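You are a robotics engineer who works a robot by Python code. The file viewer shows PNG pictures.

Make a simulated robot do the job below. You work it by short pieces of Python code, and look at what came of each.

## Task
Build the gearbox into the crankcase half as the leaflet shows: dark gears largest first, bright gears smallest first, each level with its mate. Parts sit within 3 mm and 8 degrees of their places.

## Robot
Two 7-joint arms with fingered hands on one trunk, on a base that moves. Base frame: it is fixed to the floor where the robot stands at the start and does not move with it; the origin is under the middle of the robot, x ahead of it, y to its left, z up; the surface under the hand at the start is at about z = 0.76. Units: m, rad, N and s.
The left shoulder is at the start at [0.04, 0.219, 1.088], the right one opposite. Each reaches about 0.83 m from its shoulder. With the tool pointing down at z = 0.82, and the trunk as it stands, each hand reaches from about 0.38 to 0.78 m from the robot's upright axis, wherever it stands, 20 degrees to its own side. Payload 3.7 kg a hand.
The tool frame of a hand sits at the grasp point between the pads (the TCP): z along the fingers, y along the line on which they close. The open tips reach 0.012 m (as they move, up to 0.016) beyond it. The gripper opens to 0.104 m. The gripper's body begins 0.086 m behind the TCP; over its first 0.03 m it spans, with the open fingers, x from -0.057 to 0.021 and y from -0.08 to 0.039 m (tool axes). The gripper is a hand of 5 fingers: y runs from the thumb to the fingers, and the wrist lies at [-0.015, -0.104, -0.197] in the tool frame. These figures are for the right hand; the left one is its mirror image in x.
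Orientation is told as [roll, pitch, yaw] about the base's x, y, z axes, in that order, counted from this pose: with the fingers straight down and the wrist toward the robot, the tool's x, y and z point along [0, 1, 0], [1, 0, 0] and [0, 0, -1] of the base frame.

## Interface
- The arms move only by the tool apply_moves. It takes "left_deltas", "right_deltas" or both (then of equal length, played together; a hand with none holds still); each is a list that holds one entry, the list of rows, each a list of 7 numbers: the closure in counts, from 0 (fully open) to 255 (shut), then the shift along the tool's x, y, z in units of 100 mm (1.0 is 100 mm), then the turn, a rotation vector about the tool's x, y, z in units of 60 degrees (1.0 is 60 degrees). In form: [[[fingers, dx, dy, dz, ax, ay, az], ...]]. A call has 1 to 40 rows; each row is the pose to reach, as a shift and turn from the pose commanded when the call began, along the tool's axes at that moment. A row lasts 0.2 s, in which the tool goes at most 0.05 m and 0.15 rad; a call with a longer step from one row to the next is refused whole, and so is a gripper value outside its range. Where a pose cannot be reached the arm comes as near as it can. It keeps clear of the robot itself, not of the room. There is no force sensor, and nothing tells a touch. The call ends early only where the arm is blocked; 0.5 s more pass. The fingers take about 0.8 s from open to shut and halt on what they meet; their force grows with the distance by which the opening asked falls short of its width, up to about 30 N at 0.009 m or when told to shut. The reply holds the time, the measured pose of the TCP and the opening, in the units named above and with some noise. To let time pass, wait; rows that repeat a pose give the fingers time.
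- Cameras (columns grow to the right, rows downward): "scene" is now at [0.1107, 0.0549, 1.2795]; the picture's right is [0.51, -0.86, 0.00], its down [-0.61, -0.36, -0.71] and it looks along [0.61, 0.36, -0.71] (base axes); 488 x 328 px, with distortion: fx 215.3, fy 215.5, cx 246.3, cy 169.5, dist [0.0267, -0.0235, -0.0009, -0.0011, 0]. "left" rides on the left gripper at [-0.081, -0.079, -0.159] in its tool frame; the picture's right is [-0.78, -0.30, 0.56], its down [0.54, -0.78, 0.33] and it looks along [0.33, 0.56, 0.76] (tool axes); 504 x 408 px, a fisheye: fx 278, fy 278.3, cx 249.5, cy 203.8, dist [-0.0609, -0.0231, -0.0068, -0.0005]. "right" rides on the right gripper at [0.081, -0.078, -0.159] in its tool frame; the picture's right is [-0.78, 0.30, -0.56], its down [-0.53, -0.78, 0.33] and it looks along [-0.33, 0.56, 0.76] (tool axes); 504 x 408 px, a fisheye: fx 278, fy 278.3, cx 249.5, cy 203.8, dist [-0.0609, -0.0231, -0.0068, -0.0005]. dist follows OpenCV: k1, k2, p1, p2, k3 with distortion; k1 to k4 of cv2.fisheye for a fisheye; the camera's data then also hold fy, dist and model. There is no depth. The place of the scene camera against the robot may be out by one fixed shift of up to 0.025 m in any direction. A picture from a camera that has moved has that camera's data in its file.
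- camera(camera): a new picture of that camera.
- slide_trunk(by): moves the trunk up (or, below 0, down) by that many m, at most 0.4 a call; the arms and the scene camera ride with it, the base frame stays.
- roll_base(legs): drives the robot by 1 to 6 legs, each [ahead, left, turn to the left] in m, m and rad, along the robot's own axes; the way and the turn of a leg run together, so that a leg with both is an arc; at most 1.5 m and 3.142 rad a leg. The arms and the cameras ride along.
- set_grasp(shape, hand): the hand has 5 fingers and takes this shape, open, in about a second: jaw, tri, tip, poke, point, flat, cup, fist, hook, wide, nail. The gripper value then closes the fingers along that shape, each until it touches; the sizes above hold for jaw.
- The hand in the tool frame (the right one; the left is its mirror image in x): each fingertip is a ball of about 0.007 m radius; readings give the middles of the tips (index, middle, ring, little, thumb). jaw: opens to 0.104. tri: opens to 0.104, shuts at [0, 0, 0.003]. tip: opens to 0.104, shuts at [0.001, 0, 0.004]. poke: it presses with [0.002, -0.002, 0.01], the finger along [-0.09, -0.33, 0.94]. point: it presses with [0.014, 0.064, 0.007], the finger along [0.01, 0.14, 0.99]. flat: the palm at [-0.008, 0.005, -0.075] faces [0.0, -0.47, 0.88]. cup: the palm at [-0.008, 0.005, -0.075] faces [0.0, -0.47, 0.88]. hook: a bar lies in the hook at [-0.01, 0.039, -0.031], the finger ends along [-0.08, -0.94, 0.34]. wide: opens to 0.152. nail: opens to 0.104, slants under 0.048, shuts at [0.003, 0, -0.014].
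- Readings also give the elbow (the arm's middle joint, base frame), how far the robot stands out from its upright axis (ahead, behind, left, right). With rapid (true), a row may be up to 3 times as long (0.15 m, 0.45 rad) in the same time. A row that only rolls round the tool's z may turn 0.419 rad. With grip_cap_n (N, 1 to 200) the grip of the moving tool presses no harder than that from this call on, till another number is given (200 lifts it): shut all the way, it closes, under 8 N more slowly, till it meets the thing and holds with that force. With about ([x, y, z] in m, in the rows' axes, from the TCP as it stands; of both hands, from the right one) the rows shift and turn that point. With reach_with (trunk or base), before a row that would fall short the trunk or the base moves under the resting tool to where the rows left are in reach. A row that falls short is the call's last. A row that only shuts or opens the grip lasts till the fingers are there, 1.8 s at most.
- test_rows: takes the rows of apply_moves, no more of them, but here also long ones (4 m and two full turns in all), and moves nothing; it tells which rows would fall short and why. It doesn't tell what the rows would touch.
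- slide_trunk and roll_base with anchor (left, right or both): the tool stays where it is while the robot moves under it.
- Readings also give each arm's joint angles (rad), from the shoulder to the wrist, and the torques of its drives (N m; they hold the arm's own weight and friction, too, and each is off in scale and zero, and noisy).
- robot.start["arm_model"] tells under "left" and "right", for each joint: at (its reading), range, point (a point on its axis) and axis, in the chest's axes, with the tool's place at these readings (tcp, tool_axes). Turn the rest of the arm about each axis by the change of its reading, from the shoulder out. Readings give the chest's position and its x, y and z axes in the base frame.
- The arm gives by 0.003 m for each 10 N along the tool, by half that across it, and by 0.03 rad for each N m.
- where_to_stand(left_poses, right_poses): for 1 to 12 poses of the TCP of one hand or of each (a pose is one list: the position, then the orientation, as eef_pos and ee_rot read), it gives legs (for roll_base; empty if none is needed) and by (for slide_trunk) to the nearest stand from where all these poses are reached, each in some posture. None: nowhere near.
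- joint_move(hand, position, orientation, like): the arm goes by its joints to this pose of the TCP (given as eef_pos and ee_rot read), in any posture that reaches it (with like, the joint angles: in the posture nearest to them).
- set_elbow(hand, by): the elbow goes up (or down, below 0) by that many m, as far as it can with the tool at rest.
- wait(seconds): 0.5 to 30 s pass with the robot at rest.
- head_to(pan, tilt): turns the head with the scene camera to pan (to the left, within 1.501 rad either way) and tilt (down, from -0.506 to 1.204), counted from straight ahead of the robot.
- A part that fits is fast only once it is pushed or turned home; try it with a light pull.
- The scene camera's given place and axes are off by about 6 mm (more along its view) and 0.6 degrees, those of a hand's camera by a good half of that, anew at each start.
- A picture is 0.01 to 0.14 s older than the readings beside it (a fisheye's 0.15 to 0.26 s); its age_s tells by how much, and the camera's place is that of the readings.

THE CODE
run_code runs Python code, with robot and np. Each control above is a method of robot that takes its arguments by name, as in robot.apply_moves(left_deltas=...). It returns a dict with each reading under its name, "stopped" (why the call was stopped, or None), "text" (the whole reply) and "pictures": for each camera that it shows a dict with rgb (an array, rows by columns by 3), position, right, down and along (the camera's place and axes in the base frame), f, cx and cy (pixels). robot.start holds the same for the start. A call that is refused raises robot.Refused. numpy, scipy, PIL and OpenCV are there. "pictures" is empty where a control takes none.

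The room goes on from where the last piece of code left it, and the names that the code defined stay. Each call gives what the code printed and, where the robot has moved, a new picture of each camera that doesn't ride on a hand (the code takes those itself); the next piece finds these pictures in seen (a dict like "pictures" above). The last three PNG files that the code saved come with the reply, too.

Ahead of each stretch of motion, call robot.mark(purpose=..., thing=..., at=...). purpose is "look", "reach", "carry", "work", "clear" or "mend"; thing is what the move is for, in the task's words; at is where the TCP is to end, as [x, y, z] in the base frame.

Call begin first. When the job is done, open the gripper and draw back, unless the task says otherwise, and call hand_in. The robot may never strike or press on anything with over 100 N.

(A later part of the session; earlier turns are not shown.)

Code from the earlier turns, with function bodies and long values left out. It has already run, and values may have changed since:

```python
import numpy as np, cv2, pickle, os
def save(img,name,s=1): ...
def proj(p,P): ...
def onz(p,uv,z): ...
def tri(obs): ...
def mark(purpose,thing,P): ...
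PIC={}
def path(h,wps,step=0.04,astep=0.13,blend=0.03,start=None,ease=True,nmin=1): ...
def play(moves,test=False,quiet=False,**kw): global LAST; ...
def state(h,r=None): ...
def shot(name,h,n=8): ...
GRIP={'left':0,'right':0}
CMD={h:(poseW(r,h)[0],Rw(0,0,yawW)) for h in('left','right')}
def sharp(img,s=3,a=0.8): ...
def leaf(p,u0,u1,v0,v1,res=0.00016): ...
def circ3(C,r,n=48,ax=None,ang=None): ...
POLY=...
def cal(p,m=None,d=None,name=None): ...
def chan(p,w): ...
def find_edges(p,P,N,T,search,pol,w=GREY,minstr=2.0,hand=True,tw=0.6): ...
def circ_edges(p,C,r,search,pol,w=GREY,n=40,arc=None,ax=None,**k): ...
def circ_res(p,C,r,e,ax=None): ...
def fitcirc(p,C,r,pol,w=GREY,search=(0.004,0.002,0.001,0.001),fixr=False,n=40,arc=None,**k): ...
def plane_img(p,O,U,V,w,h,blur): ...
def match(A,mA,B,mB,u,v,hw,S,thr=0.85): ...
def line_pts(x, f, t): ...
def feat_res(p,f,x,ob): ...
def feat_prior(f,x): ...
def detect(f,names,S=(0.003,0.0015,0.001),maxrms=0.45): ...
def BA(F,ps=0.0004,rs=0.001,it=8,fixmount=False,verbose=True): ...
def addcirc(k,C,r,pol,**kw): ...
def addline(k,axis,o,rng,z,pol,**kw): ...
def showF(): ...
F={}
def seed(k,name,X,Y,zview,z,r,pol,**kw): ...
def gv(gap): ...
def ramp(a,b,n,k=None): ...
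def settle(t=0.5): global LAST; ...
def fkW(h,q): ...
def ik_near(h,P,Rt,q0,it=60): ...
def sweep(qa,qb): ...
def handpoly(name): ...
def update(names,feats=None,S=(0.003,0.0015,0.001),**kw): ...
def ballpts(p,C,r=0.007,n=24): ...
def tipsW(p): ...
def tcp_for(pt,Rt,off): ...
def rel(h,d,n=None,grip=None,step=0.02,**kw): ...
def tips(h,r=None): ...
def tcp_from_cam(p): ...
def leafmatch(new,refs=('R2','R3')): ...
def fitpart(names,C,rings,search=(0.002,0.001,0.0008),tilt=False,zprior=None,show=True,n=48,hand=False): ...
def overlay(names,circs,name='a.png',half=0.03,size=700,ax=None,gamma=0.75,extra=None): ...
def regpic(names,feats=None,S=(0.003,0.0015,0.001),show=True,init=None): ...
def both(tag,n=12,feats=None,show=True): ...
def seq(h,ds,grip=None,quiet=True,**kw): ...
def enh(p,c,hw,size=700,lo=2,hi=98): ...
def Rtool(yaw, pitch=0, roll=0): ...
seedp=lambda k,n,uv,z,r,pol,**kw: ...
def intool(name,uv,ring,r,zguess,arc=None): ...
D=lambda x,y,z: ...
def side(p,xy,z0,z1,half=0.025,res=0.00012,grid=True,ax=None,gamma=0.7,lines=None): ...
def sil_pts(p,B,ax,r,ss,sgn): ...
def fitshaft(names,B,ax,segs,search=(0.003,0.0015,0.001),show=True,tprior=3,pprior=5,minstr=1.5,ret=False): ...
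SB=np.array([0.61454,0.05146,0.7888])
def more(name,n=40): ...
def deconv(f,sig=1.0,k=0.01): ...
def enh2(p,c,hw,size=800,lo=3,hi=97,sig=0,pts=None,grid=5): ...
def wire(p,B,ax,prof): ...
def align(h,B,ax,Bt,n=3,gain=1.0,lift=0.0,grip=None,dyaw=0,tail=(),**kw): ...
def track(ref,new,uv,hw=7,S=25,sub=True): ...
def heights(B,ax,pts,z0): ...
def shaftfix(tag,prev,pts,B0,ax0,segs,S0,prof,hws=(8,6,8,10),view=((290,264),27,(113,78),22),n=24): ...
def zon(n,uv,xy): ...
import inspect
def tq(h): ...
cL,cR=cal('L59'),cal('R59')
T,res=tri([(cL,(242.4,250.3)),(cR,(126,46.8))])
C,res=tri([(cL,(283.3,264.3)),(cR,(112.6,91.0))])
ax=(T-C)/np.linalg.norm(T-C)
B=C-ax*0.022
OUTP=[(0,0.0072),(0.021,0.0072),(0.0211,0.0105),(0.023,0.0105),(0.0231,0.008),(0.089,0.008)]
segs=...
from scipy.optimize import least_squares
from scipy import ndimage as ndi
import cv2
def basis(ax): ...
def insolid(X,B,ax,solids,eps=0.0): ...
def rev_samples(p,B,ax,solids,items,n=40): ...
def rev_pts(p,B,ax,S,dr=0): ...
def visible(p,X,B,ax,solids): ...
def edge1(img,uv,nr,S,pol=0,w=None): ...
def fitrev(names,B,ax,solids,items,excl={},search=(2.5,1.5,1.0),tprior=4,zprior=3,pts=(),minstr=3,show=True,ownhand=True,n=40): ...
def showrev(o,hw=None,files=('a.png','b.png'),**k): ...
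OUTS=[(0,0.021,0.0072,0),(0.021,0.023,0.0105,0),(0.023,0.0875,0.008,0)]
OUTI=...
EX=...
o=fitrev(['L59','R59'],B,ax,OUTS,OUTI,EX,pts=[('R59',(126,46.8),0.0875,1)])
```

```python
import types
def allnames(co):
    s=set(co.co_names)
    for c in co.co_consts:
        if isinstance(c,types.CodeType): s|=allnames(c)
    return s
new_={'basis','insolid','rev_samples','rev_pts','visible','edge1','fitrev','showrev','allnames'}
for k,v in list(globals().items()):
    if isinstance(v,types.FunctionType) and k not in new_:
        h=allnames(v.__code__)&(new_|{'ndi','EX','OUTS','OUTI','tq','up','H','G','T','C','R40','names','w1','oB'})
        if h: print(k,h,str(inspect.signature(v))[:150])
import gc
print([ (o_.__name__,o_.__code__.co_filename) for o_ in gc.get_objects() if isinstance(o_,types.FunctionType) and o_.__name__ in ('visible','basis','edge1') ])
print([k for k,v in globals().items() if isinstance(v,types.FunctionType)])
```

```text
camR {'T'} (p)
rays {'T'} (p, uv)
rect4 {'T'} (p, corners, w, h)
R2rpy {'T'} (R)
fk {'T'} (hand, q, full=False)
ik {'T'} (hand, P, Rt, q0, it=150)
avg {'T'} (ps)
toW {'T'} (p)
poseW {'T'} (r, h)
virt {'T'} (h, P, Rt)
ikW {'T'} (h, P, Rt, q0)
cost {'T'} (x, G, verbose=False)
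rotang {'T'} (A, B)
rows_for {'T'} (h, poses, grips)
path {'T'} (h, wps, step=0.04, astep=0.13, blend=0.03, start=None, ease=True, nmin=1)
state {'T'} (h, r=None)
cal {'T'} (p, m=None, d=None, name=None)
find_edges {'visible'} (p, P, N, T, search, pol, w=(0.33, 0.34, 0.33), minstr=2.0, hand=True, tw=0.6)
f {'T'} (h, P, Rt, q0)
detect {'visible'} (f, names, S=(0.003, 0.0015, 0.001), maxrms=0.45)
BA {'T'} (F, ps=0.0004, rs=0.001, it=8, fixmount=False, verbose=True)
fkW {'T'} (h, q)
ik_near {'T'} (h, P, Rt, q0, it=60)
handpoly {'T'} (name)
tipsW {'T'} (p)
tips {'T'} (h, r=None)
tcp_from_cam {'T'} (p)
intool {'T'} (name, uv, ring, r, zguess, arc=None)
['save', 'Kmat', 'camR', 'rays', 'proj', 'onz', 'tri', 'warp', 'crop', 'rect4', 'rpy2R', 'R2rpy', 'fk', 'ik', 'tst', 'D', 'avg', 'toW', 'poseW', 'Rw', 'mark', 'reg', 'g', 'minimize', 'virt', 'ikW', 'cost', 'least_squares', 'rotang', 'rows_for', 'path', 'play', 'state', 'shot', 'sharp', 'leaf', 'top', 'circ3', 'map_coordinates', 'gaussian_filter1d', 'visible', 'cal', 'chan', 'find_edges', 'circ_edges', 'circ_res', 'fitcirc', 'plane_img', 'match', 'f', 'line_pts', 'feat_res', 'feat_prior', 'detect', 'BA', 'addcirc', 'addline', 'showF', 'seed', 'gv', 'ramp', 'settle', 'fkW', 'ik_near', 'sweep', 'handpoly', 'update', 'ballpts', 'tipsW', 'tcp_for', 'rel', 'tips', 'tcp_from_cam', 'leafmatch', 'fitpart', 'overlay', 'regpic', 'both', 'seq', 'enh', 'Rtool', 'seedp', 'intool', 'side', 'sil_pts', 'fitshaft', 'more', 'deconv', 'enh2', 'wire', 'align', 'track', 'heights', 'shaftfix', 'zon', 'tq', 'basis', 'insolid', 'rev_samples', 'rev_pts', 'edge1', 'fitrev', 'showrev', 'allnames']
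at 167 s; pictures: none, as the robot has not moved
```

```python
import dis
for fn_ in (find_edges,detect):
    ins=list(dis.get_instructions(fn_))
    for i,x_ in enumerate(ins):
        if x_.argval=='visible':
            print(fn_.__name__,[ (y.opname[:9],y.argval) for y in ins[max(0,i-8):i+22]])
print(type(PIC['L59']['poly']), np.shape(PIC['L59']['poly']) if not isinstance(PIC['L59']['poly'],list) else [np.shape(q) for q in PIC['L59']['poly']])
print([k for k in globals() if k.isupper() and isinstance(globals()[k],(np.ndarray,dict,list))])
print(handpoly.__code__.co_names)
print(cal('L59').keys())
```

```text
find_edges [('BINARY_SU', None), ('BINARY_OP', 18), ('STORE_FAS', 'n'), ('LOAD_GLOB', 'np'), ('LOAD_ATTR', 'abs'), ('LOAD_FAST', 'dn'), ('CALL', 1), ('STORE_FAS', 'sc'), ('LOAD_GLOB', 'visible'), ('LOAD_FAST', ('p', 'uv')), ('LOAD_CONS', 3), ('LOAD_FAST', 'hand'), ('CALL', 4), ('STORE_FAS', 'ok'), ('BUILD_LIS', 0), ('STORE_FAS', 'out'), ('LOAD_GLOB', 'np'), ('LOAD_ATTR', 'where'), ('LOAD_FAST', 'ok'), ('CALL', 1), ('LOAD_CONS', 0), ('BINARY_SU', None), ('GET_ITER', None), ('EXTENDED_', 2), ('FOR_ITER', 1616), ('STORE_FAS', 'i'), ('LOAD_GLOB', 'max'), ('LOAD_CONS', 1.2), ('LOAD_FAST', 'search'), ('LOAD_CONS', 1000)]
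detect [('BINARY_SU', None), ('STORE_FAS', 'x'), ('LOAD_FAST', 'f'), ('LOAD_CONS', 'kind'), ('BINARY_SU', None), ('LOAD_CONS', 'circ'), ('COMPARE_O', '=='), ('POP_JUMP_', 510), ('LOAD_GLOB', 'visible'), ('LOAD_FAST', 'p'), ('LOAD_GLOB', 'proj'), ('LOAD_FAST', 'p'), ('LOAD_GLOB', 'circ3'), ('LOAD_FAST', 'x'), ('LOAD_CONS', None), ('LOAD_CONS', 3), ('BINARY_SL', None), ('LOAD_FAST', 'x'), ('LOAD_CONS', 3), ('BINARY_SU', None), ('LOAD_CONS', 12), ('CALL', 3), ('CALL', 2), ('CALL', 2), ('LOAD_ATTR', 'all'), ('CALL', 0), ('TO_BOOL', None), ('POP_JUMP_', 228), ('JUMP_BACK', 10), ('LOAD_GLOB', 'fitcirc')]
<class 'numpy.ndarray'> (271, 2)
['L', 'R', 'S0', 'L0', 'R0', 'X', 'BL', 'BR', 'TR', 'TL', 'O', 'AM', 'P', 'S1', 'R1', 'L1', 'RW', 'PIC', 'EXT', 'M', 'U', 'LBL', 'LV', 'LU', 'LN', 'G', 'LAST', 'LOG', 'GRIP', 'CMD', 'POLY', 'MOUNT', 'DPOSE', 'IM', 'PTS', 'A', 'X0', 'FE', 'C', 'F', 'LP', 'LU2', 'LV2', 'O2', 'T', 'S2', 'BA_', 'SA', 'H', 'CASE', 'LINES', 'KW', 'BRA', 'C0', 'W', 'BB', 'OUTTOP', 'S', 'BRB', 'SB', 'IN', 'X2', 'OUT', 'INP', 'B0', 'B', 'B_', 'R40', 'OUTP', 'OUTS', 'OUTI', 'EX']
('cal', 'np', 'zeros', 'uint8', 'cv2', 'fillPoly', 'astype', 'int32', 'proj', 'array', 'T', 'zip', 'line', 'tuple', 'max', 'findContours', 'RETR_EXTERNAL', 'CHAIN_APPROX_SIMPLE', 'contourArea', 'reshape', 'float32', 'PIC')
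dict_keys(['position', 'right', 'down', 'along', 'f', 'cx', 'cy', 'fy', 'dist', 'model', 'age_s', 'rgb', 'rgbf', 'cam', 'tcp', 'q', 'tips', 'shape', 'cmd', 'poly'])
at 167 s; pictures: none, as the robot has not moved
```

```python
vis3=visible
def visible(p,uv,*a,**k):
    if len(a)==3: return vis3(p,uv,*a)
    m=a[0] if len(a)>0 else k.get('m',3); hand=a[1] if len(a)>1 else k.get('hand',True)
    uv=np.atleast_2d(uv); Hh,Ww=p['rgb'].shape[:2]
    ok=np.isfinite(uv).all(1)&(uv[:,0]>m)&(uv[:,1]>m)&(uv[:,0]<Ww-1-m)&(uv[:,1]<Hh-1-m)
    if p.get('cam') in ('left','right'):
        ok&=np.hypot(uv[:,0]-p['cx'],uv[:,1]-p['cy'])<258-m
        pl=p.get('poly',None)
        if pl is None: pl=POLY[p['cam']]
        if hand:
            pl=np.array(pl,np.float32)
            ok&=np.array([np.isfinite(a_) and cv2.pointPolygonTest(pl,(float(a_),float(b_)),True)<-m for a_,b_ in uv])
    return ok
print(POLY.keys(), PIC['L59']['cam'])
regpic(['L59','R59'])
for nm in ('L59','R59'):
    for r_,pol in ((0.0147,-1),(0.0101,1)):
        f_=fitcirc(cal(nm),SB,r_,pol,w=(1,-.5,-.5),search=(0.0015,0.001,0.001),hand=False)
        if f_: print(nm,np.round((f_['C']-SB)*1e3,2),round(f_['r']*1e3,2),f_['n'],round(f_['rms'],2))
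o=fitrev(['L59','R59'],o['B'],o['ax'],OUTS,OUTI,EX,pts=[('R59',(126,46.8),0.0875,1)])
assert np.linalg.norm(o['B']-np.array([0.61627,0.05556,0.79958]))<0.001
align('left',o['B'],o['ax'],SB+np.array([0,0,0.003]),n=3)
both('60',n=24)
oB=o
o=fitrev(['L60','R60'],SB+np.array([0,0,0.003]),[0,0,1],OUTS,OUTI,{'L':EX['L'],'R':[(100,30,140,84),(98,76,109,94)]})
showrev(o,hi=80)
```

```text
dict_keys(['right', 'left']) left
L59 [-0.15  0.02  0.45] [ 0.08 -0.01 -0.01] {'kickH': 3.6, 'crank': 9.1, 'dowN': 1.2, 'b1': 2.5, 'b4': 5.4, 'b5': 2.6, 'boltFL': 0.5, 'boltFR': 1.0, 'boltNR': 1.8, 'redB': 14.5}
R59 [-0.19  0.62 -0.26] [ 0.01 -0.02 -0.02] {'kickH': 4.1, 'rodH': 2.2, 'drumH': 3.0, 'dowF': 1.2, 'dowN': 1.9, 'b2': 0.9, 'b3': 1.3, 'b4': 0.6, 'b5': 2.6, 'b6': 4.5, 'boltFR': 0.7, 'boltNR': 1.2, 'redB': 5.0}
L59 [ 0.06 -0.05  0.  ] 14.7 33 0.15
L59 [ 0.01 -0.02  0.  ] 10.05 31 0.09
R59 [0.03 0.13 0.  ] 14.83 35 0.08
R59 [-0.04  0.02  0.  ] 9.94 35 0.04
B [0.61627 0.05557 0.79953] tilt deg [-1.08 -1.  ] sd mm [0.12 0.14 0.35] [0.2  0.11] {'L59': (63, 74), 'R59': (45, 49)} dr [0.3, -0.1, -0.1, -0.1, 0.5, 0.3, -0.1, -0.2, 0.1, 0.0]
left t 169.1 P [0.614  0.0474 0.8686] rpy [ -1.3   0.5 -39.8] err mm [-0.2 -1.3  0.3] deg [0.28 0.12 0.25] gap 0.0089 q [1.33, 0.414, -1.347, 1.81, 0.995, -1.227, 0.712]
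L60 [0.06 0.37 0.69] [ 0.05 -0.02  0.05] {'kickH': 4.0, 'crank': 5.1, 'dowN': 2.2, 'b1': 2.6, 'b4': 3.4, 'b5': 3.2, 'boltFL': 0.3, 'boltFR': 0.4, 'boltNR': 1.3}
R60 [-0.18  0.69 -0.22] [-0.01 -0.02 -0.02] {'kickH': 3.7, 'rodH': 1.9, 'drumH': 3.6, 'dowF': 0.7, 'dowN': 2.1, 'b2': 0.9, 'b3': 1.4, 'b4': 0.7, 'b5': 3.1, 'b6': 2.5, 'boltFR': 0.7, 'boltNR': 1.0, 'redB': 5.1}
B [0.61333 0.05107 0.7922 ] tilt deg [1.79 0.27] sd mm [0.14 0.12 0.4 ] [0.24 0.11] {'L60': (63, 74), 'R60': (32, 45)} dr [0.5, -0.3, 0.1, -0.1, 0.6, 0.3, -0.6, -0.3, -0.0, 0.0]
at 169 s; pictures: scene, a.png, b.png
```

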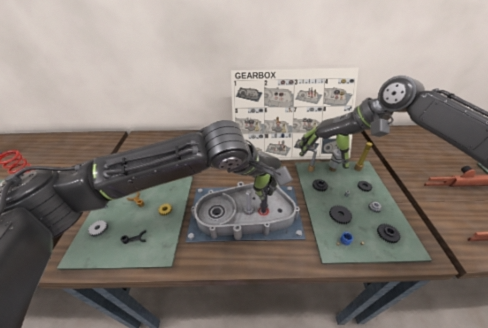

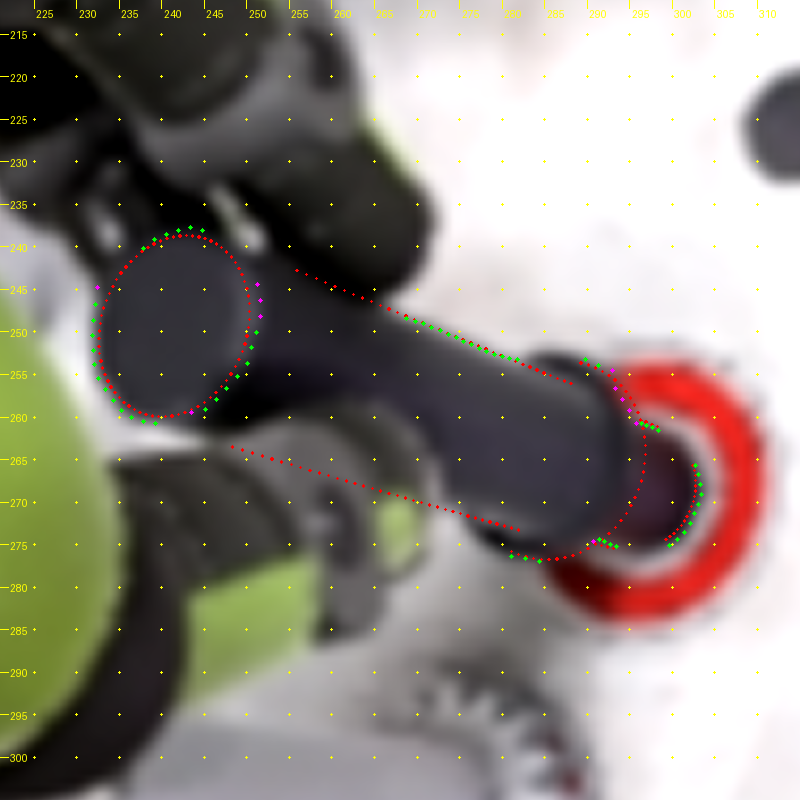

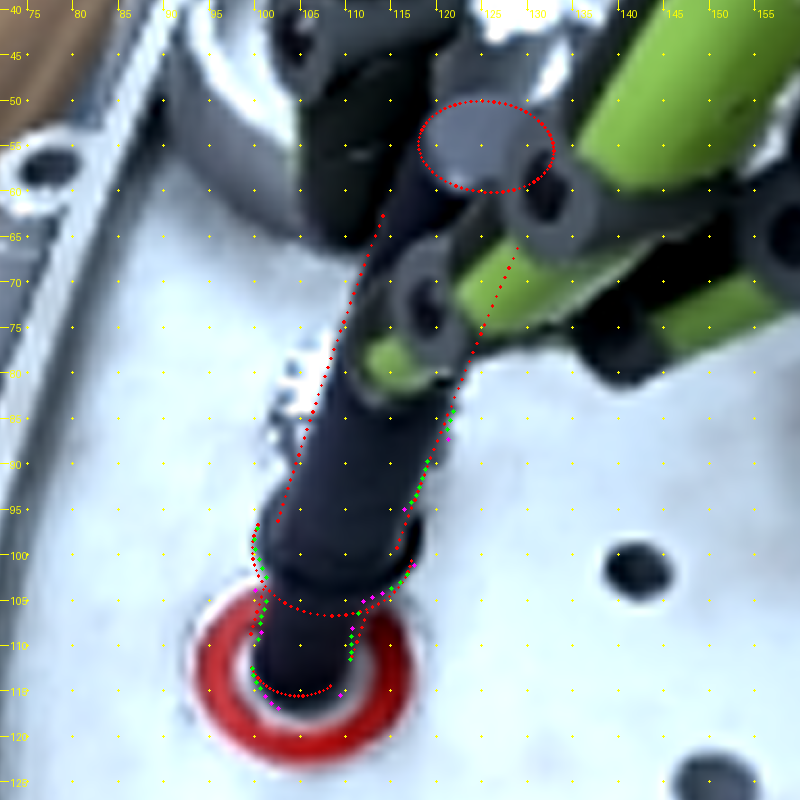

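```python
def camM(nm):
    p=cal(nm); return p['position'],np.stack([p['right'],p['down'],p['along']],1)
def ride(B,ax,old,new):
    c0,M0=camM(old); c1,M1=camM(new); Rr=M1@M0.T
    return c1+Rr@(B-c0),Rr@ax
Bp,axp=ride(oB['B'],oB['ax'],'L59','L60'); print(np.round((Bp-SB)*1e3,2),np.round(np.degrees(axp[:2]),2))
print(track('L59','L60',(242,250),hw=12,S=4),track('L59','L60',(284,256),hw=6,S=4),track('L59','L60',(281,273),hw=6,S=4))
it=[OUTI[1][:1]+(0.006,0.02,0.0072,dict(pol=1,pics='R'))]+OUTI[2:]
o=fitrev(['L60','R60'],Bp,axp,OUTS,it,{'L':EX['L']+[(286,250,300,262),(286,270,300,280)],'R':[(100,30,140,84),(98,76,109,93)]},search=(1.2,1.0),zprior=0.5,pts=[('R60',(124.6,54.6),0.0875,1)])
print(np.round((o['B']-SB)*1e3,2))
showrev(o,hi=80)
```

```text
[ 0.45 -0.06  4.01] [-0.08 -0.09]
(array([242.00234746, 250.07437524]), 0.94) (array([285.13526338, 256.01259716]), 0.99) (array([281.29254028, 272.99521206]), 0.86)
B [0.61374 0.05173 0.79322] tilt deg [ 0.97 -0.22] sd mm [0.21 0.35 0.34] [0.26 0.24] {'L60': (48, 51), 'R60': (22, 30)} dr [-0.0, -0.1, 0.2, 0.5, -0.1, 0.0, 0.1, 0.0]
[-0.8   0.27  4.42]
at 169 s; pictures: a.png, b.png
```

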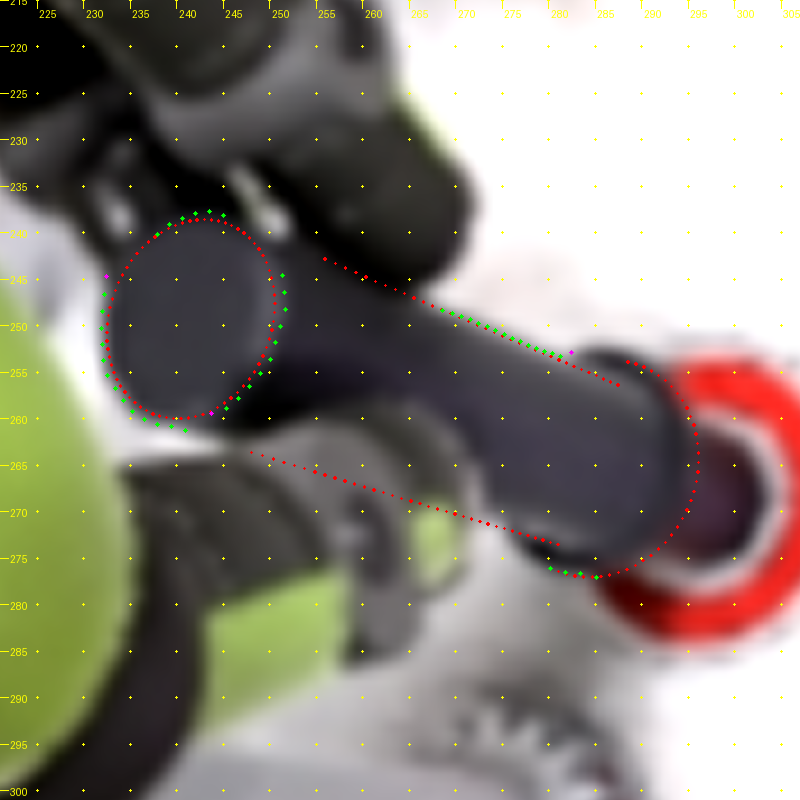

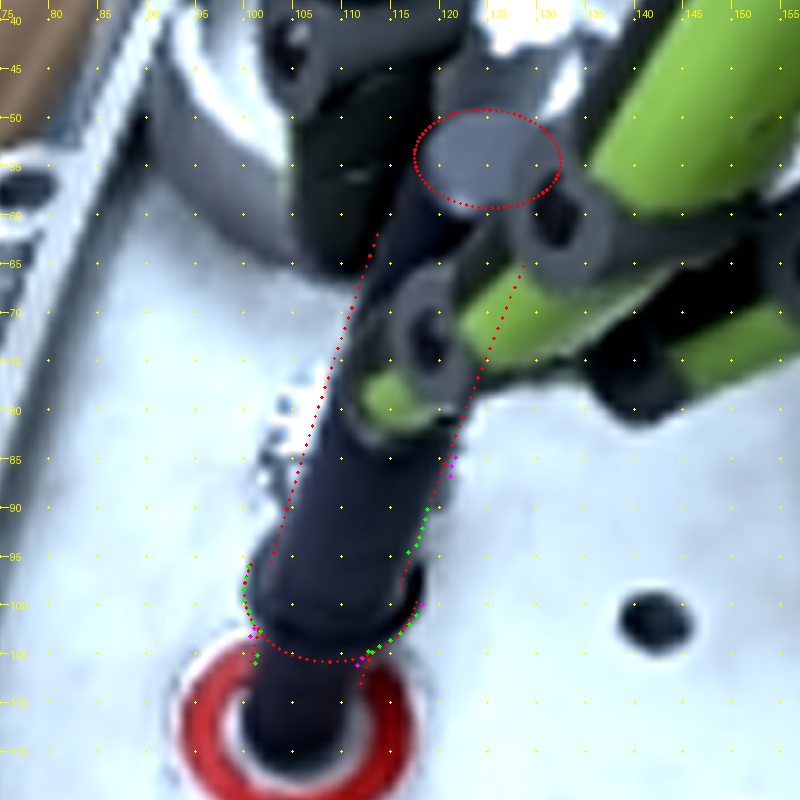

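```python
print(tq('left'))
seq('left',[[0.9,-0.1,-1],[0.9,-0.1,-4],[0.9,-0.1,-7],[0.9,-0.1,-10]])
print(tq('left'))
both('61',n=12,show=False)
print(track('L60','L61',(242,250),hw=12,S=8))
save(enh2(PIC['L61'],(270,258),42,hi=80),'a.png'); save(enh2(PIC['R61'],(112,86),42,hi=80),'b.png')
```

```text
{'left_joint torques': [15.1, 0.7, 7.4, 1.3, -0.4, 0.8, -0.1]}
left t 170.8 P [0.6153 0.049  0.8593] rpy [ -1.3   0.5 -39.8] err mm [0.2 0.4 1. ] deg [0.28 0.12 0.25] gap 0.009 q [1.311, 0.412, -1.356, 1.803, 0.974, -1.211, 0.71]
{'left_joint torques': [14.9, 1.0, 7.0, 1.7, -0.4, 0.8, -0.1]}
(array([242.69779179, 250.04224033]), 0.98)
at 171 s; pictures: scene, a.png, b.png
```

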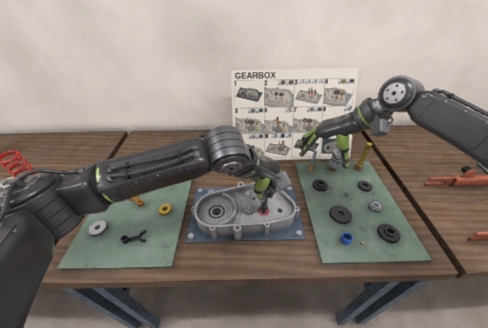

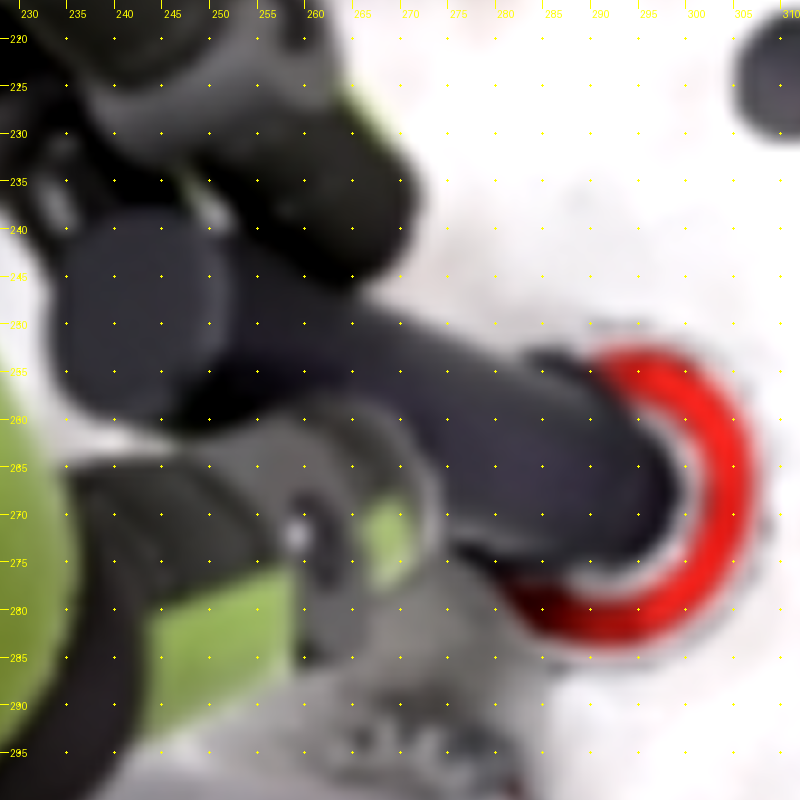

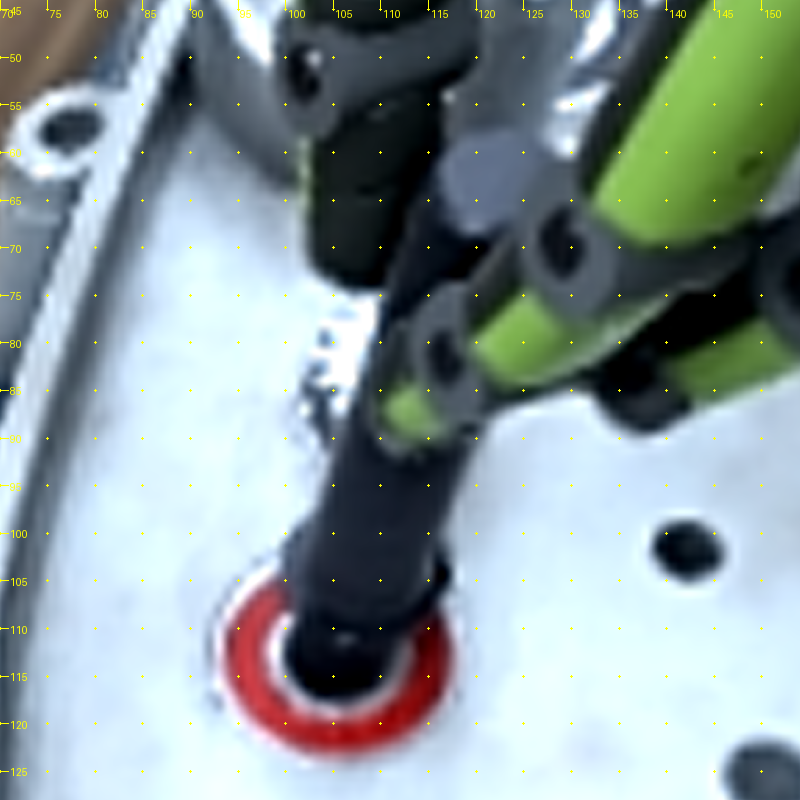

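```python
seq('left',[[0,0,-5],[0,0,-10],[0,0,-13.5],[0,0,-15]])
print(tq('left'))
both('62',n=12,show=False)
print(track('L61','L62',(242,250),hw=12,S=8))
uv,_=track('R61','R62',(121,62),hw=5,S=20); print(uv,_, zon('R62',uv+np.array([1.4,0.8]),SB[:2]))
save(enh2(PIC['L62'],(270,258),42,hi=80),'a.png'); save(enh2(PIC['R62'],(112,86),42,hi=80),'b.png')
```

```text
left t 172.3 P [0.6149 0.0496 0.8425] rpy [ -1.3   0.5 -39.8] err mm [-0.3  1.  -0.8] deg [0.28 0.12 0.25] gap 0.009 q [1.281, 0.415, -1.37, 1.798, 0.944, -1.189, 0.71]
{'left_joint torques': [14.8, 0.1, 7.1, 2.0, -0.4, 0.7, -0.1]}
(array([241.94270048, 250.05819442]), 1.0)
[116.9341324   72.53097329] 0.94 (np.float64(65.8), np.float64(1.01))
at 172 s; pictures: scene, a.png, b.png
```

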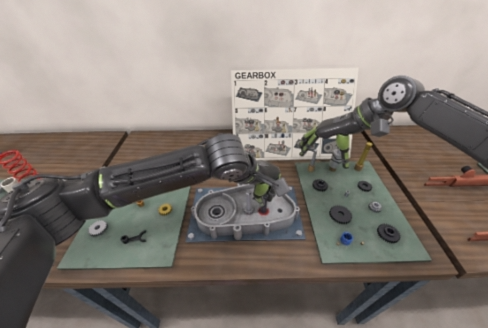

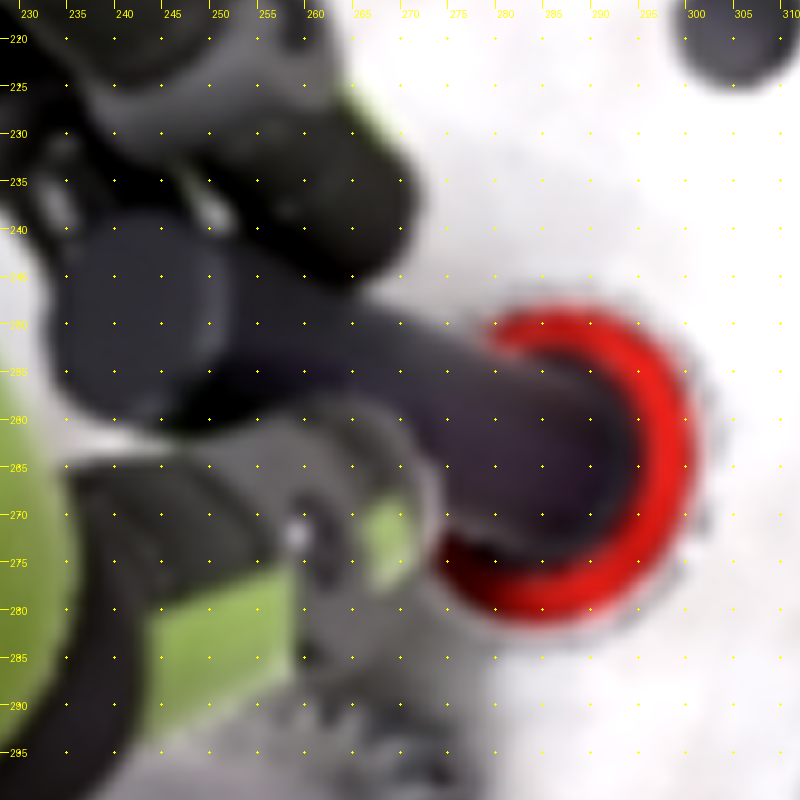

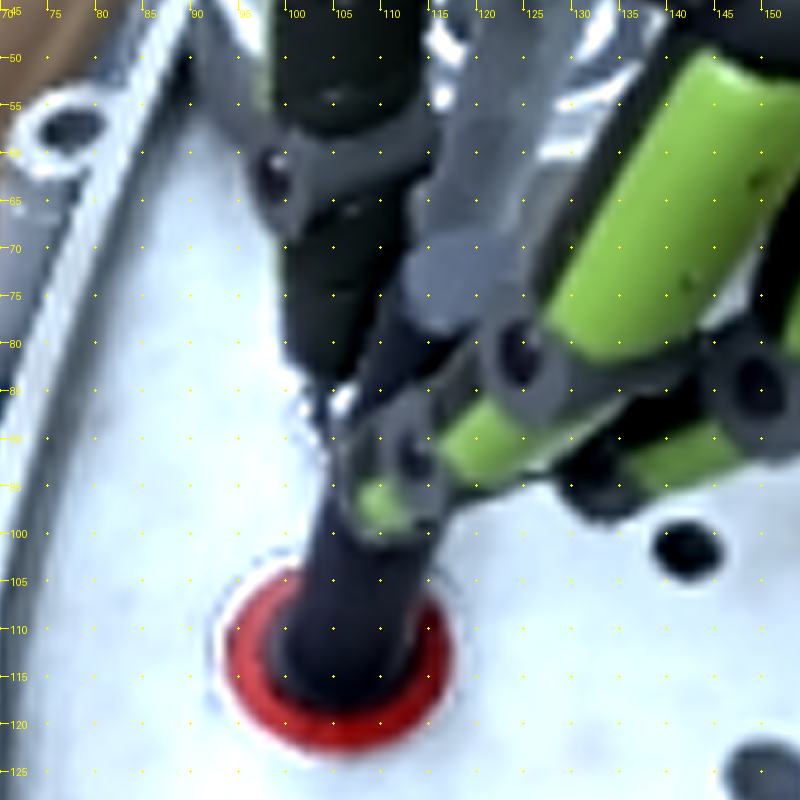

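```python
P,Rt=CMD['left']
mark('clear','output shaft',(0.63,0.25,0.872))
play({'left':([(P,Rt),(P+np.array([0,0,0.002]),Rt)],[gv(0.028),gv(0.034)])},quiet=True)
LAST=robot.set_grasp(shape='tri',hand='right'); GRIP['right']=0
RL=Rtool(-60); WL=np.array([0.63,0.25,0.872])
pl=path('left',[(np.array([P[0],P[1],0.915]),Rt),(np.array([0.625,0.16,0.915]),RL),(WL,RL)],blend=0.02)
ROD=np.array([0.7942,-0.1228,0.853]); R60=Rtool(60); G=np.array([ROD[0],ROD[1],0.843])
pr=path('right',[(np.array([G[0],G[1],0.887]),R60),(G,R60)],blend=0.015,nmin=len(pl))
def pad(ps,n): return list(ps)+[ps[-1]]*(n-len(ps))
n=max(len(pl),len(pr)); print(len(pl),len(pr)); print(np.round([p[0] for p in pl],3)); print(np.round([p[0] for p in pr],3))
mark('reach','fork rod',G)
play({'left':(pad(pl,n),gv(0.034)),'right':(pad(pr,n),ramp(0,gv(0.038),n,5))},quiet=True); settle(); state('left'); state('right')
shot('L63','left',16); shot('R63','right',10); F['redB']['gone']=True; regpic(['L63'])
save(PIC['L63']['rgb'],'a.png',2)
save(PIC['R63']['rgb'],'b.png',2)
save(enh2(PIC['R63'],(235,255),55),'c.png')
```

```text
10 12
[[0.615 0.049 0.862]
 [0.615 0.049 0.896]
 [0.616 0.064 0.915]
 [0.619 0.097 0.915]
 [0.622 0.131 0.915]
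 [0.625 0.164 0.912]
 [0.627 0.195 0.898]
 [0.629 0.226 0.884]
 [0.63  0.242 0.876]
 [0.63  0.25  0.872]]
[[ 0.721 -0.116  0.885]
 [ 0.733 -0.117  0.885]
 [ 0.745 -0.118  0.886]
 [ 0.757 -0.119  0.886]
 [ 0.769 -0.12   0.886]
 [ 0.781 -0.122  0.887]
 [ 0.79  -0.122  0.884]
 [ 0.794 -0.123  0.876]
 [ 0.794 -0.123  0.864]
 [ 0.794 -0.123  0.852]
 [ 0.794 -0.123  0.846]
 [ 0.794 -0.123  0.843]]
left t 178.9 P [0.6297 0.2478 0.8724] rpy [ -0.1   0.1 -59.6] err mm [-0.3 -2.2  0.4] deg [0.04 0.16 0.36] gap 0.0346 q [1.237, 0.922, -1.176, 1.777, 1.553, -1.103, -0.257]
right t 178.9 P [ 0.7934 -0.1241  0.845 ] rpy [ 0.1  0.1 59.8] err mm [-0.8 -1.3  2. ] deg [-0.04  0.16 -0.23] gap 0.0391 q [1.401, 0.454, -1.274, 0.682, 1.812, -1.178, -0.949]
L63 [-0.57  0.04 -0.07] [-0.01 -0.   -0.03] {'kickH': 26.2, 'rodH': 2.3, 'drumH': 30.5, 'crank': 8.2, 'dowF': 2.2, 'dowN': 2.5, 'b2': 9.8, 'b3': 4.7, 'b4': 10.1, 'b5': 1.1, 'b6': 0.8, 'boltNL': 2.7, 'boltNR': 0.4}
at 179 s; pictures: scene, a.png, b.png, c.png
```

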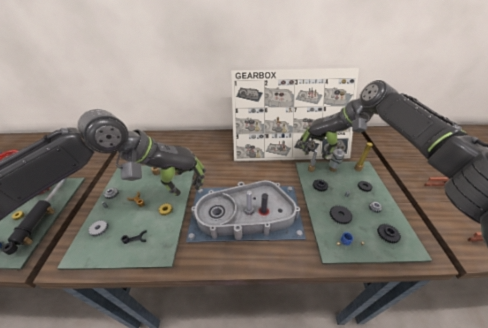

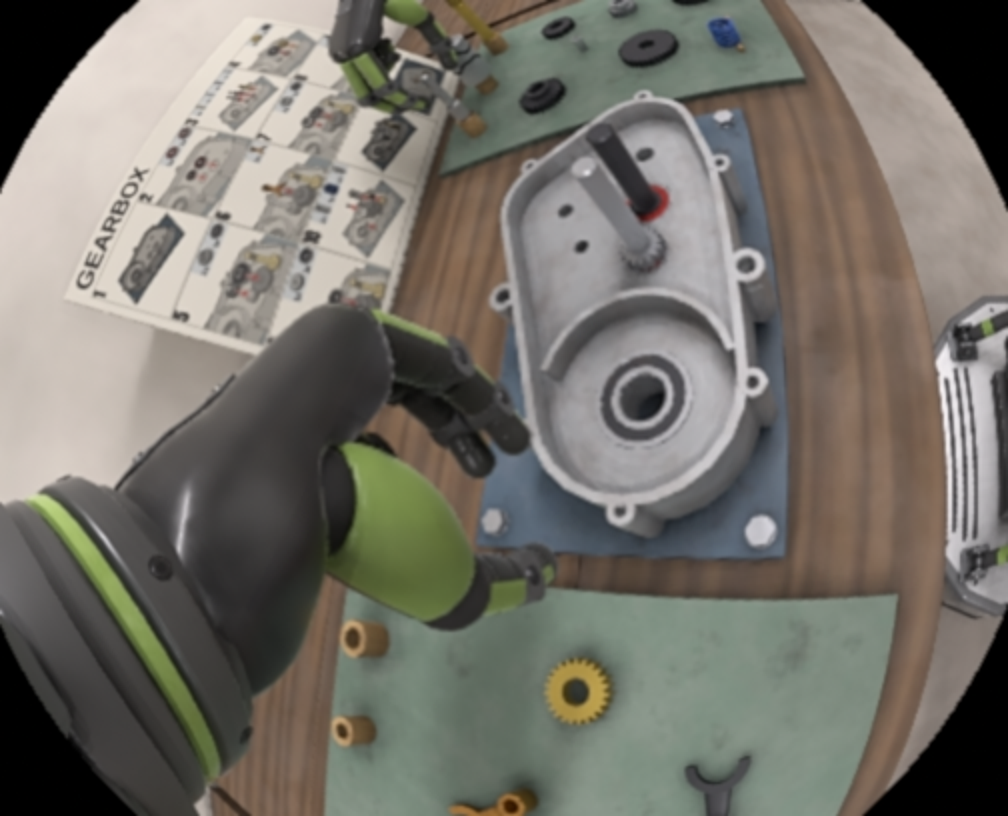

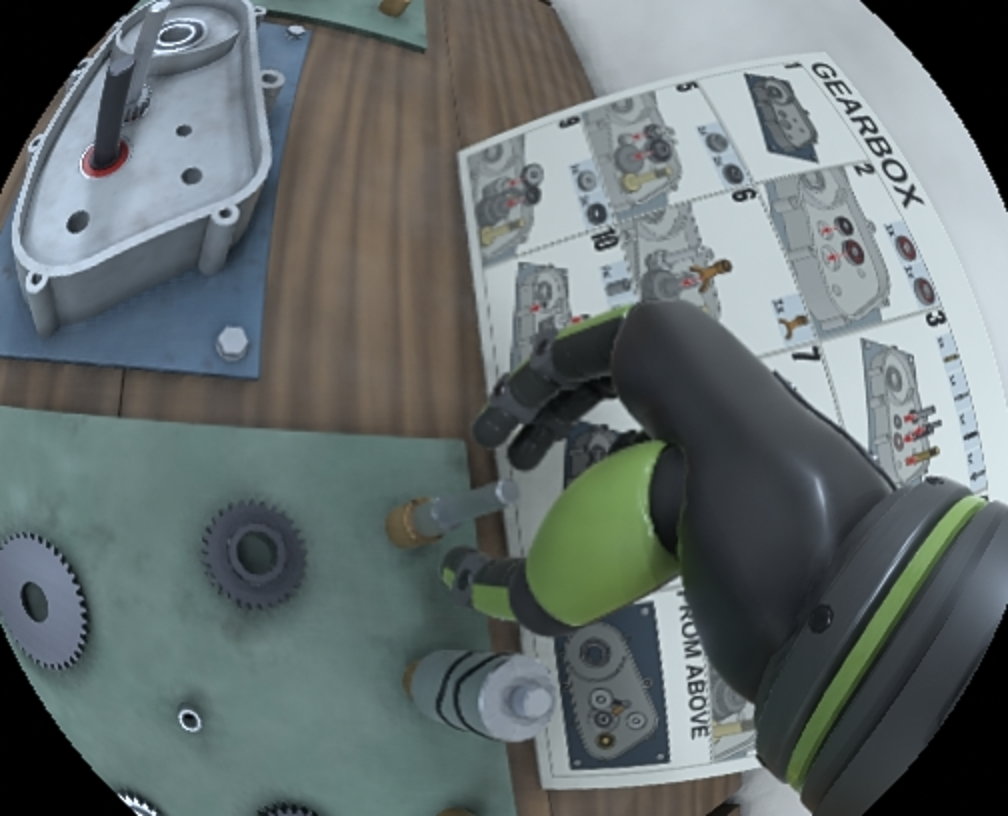

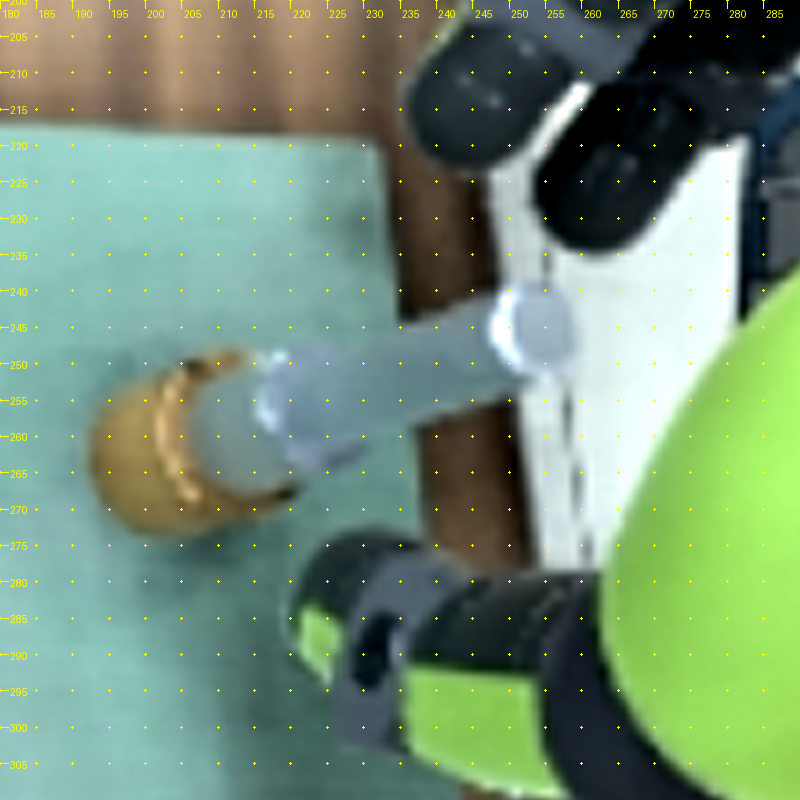

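```python
regpic(['R63'])
p=cal('R63'); Pc,Rc=tcp_from_cam(p); print(np.round(Pc,4),np.round((Pc-CMD['right'][0])*1e3,1))
for uv,z in (((253,245.2),0.853),((222.3,255.6),0.810),((211,259.6),0.788)):
    X=onz(p,uv,z); print(np.round(X,4), np.round((X-Pc)@Rc*1e3,1))
print(np.round((tips('right')-Pc)@Rc*1e3,1))
cL=cal('L63')
save(enh2(PIC['L63'],(305,100),45,pts=np.vstack([proj(cL,circ3(F[k]['x'][:3],F[k]['x'][3],24)) for k in ('kickH','rodH','drumH','b4','b5','b6')])),'a.png')
save(enh2(PIC['L63'],(228,50),28,pts=proj(cL,np.array([[ROD[0],ROD[1],z] for z in (0.853,0.81,0.788)]))),'b.png')
```

```text
R63 [-0.12  0.46 -0.09] [ 0.02 -0.01 -0.01] {'kickH': 2.2, 'rodH': 1.7, 'drumH': 1.8, 'dowF': 1.8, 'b1': 1.0, 'b5': 6.2, 'b6': 2.0, 'boltFL': 0.3, 'boltFR': 1.2}
[ 0.7931 -0.1251  0.8457] [-1.1 -2.3  2.7]
[ 0.7938 -0.1233  0.853 ] [ 0.3  1.9 -7.3]
[ 0.7935 -0.123   0.81  ] [ 0.8  2.1 35.7]
[ 0.7941 -0.1228  0.788 ] [ 0.3  2.6 57.7]
[[  8.7  27.5   4.9]
 [ -8.3  27.6   4.8]
 [  0.3 -25.4   3.7]]
at 179 s; pictures: a.png, b.png
```

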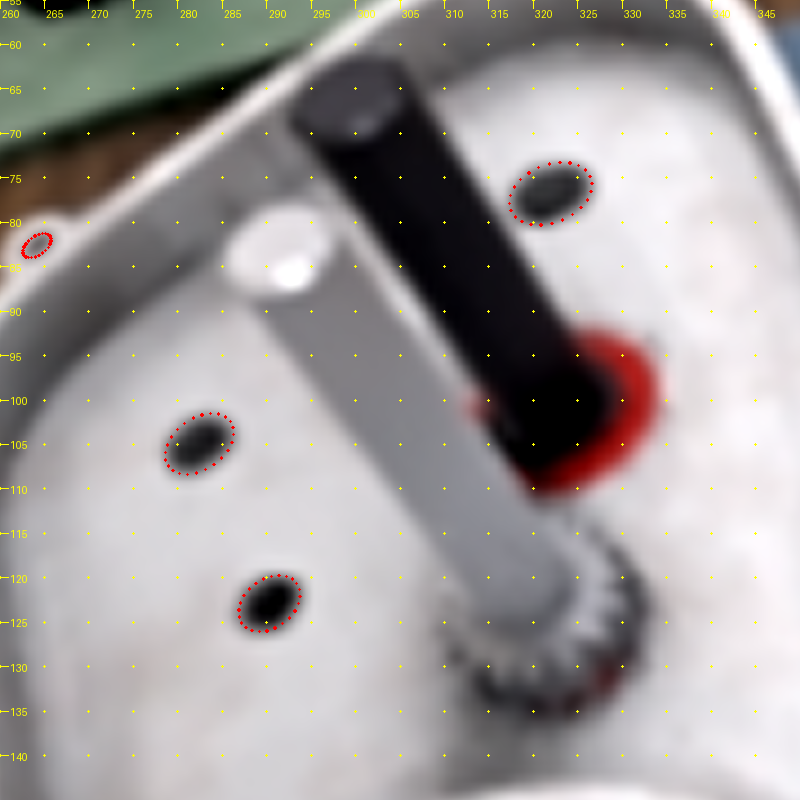

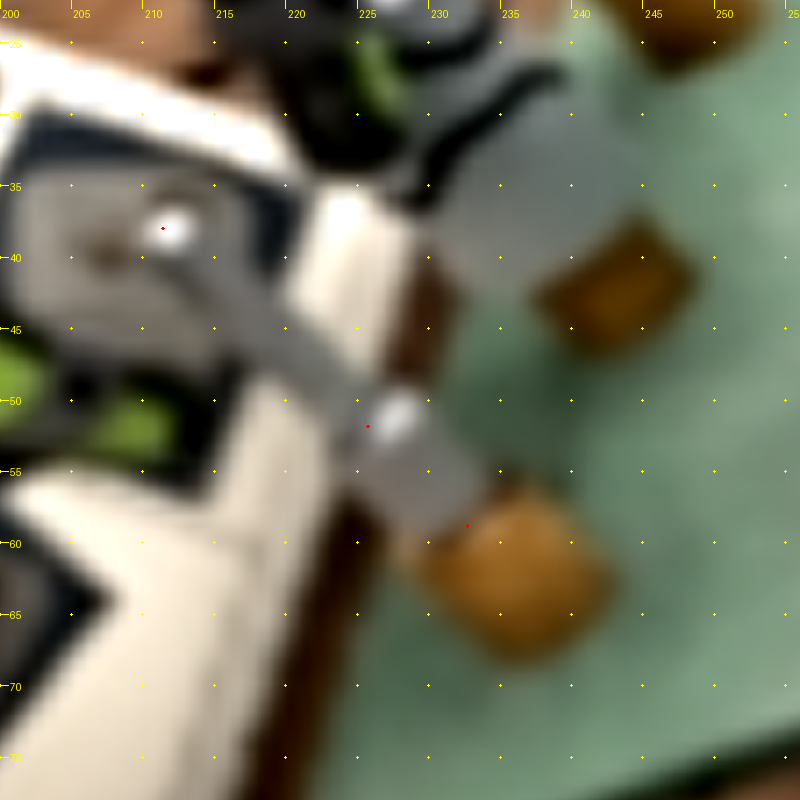

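```python
P,Rt=CMD['right']; CMD['right']=(P+np.array([-0.0008,-0.0022,0.0023]),Rt); P,Rt=CMD['right']
P=P+np.array([0,0,-0.0025])
play({'right':([(P,Rt),(P,Rt)],[gv(0.026),255])},quiet=True,grip_cap_n=7); settle(); state('right')
print(np.round((tips('right')-P)@Rt*1e3,1))
shot('R64','right',10)
save(enh2(PIC['R64'],(235,255),45),'c.png')
```

```text
right t 182.0 P [ 0.7931 -0.125   0.8431] rpy [ 0.1  0.1 59.8] err mm [-0.3  0.   0.3] deg [-0.04  0.16 -0.23] gap 0.003 q [1.396, 0.452, -1.272, 0.679, 1.812, -1.176, -0.955]
[[  8.9   3.9   4.7]
 [ -8.4   3.    3.9]
 [  1.2 -13.6   1.8]]
at 182 s; pictures: scene, c.png
```

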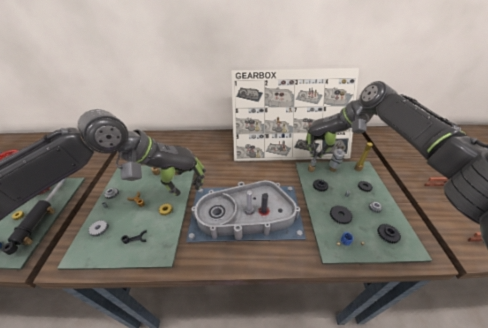

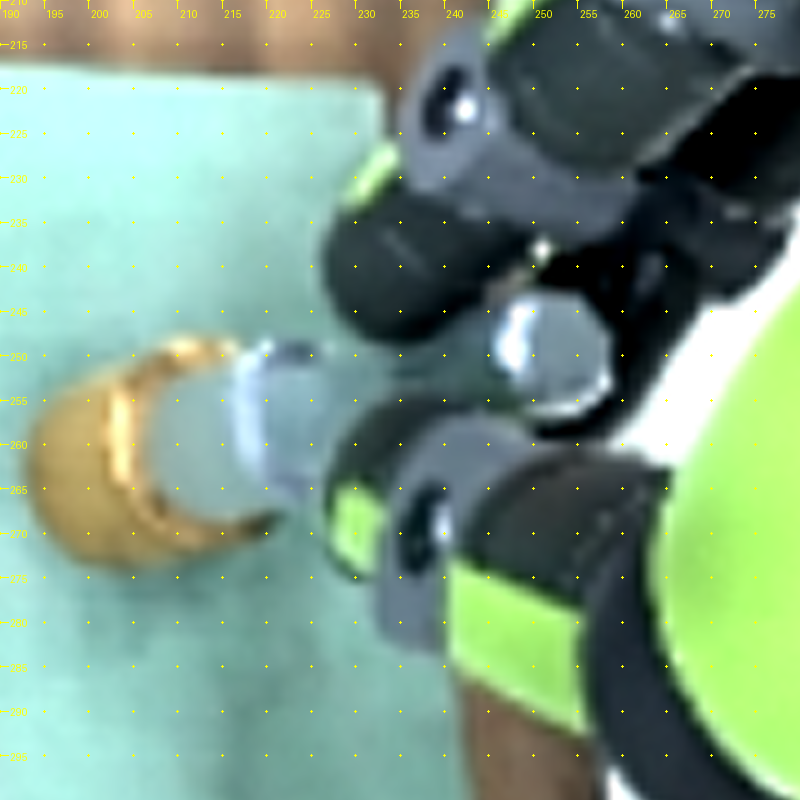

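```python
P,Rt=CMD['right']; y_=Rt[:,1]
RH=np.array([0.6585,0.0756,0.7888])
H=np.array([RH[0],RH[1],0.874])+y_*0.002
up=[(P+y_*0.002+np.array([0,0,z]),Rt) for z in (0.004,0.012,0.024)]
P1=up[-1][0]
ps=up+path('right',[(np.array([P1[0],P1[1],0.902]),Rt),(np.array([H[0],H[1],0.902]),Rt),(H,Rt)],blend=0.015,start=up[-1],step=0.035)
mark('carry','fork rod',(H[0],H[1],0.843))
play({'right':(ps,None)},quiet=True); settle(); state('right')
print(np.round((tips('right')-CMD['right'][0])@Rt*1e3,1))
F['rodH']['gone']=True
both('65',n=24)
save(enh2(PIC['R65'],(228,258),45),'a.png')
save(enh2(PIC['L65'],(270,95),45),'b.png')
save(PIC['R65']['rgb'],'c.png',2)
```

```text
right t 186.5 P [0.6574 0.0778 0.8744] rpy [ 0.1  0.2 59.8] err mm [-2.1  0.5  0.4] deg [-0.14  0.21 -0.23] gap 0.0012 q [1.445, 0.482, -1.461, 1.569, 1.44, -0.977, 0.03]
[[ 10.8   2.3   4.1]
 [ -7.1  -0.3   2.5]
 [  2.9 -13.1   0.7]]
L65 [0.01 0.23 0.41] [-0.05 -0.02 -0.02] {'kickH': 29.4, 'crank': 19.2, 'dowF': 3.5, 'dowN': 5.1, 'b2': 6.7, 'b3': 5.4, 'b4': 11.5, 'b5': 3.7, 'boltNL': 2.5, 'boltFR': 27.0, 'boltNR': 0.4}
R65 [-0.84  0.91  0.04] [ 0.02 -0.01 -0.06] {'kickH': 2.5, 'drumH': 8.6, 'crank': 14.5, 'dowN': 19.9, 'b1': 7.3, 'b2': 7.8, 'b3': 13.8, 'b4': 12.0, 'b5': 7.8, 'b6': 4.0, 'boltFL': 0.6, 'boltNL': 2.9, 'boltFR': 0.4, 'boltNR': 2.0}
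at 187 s; pictures: scene, a.png, b.png, c.png
```

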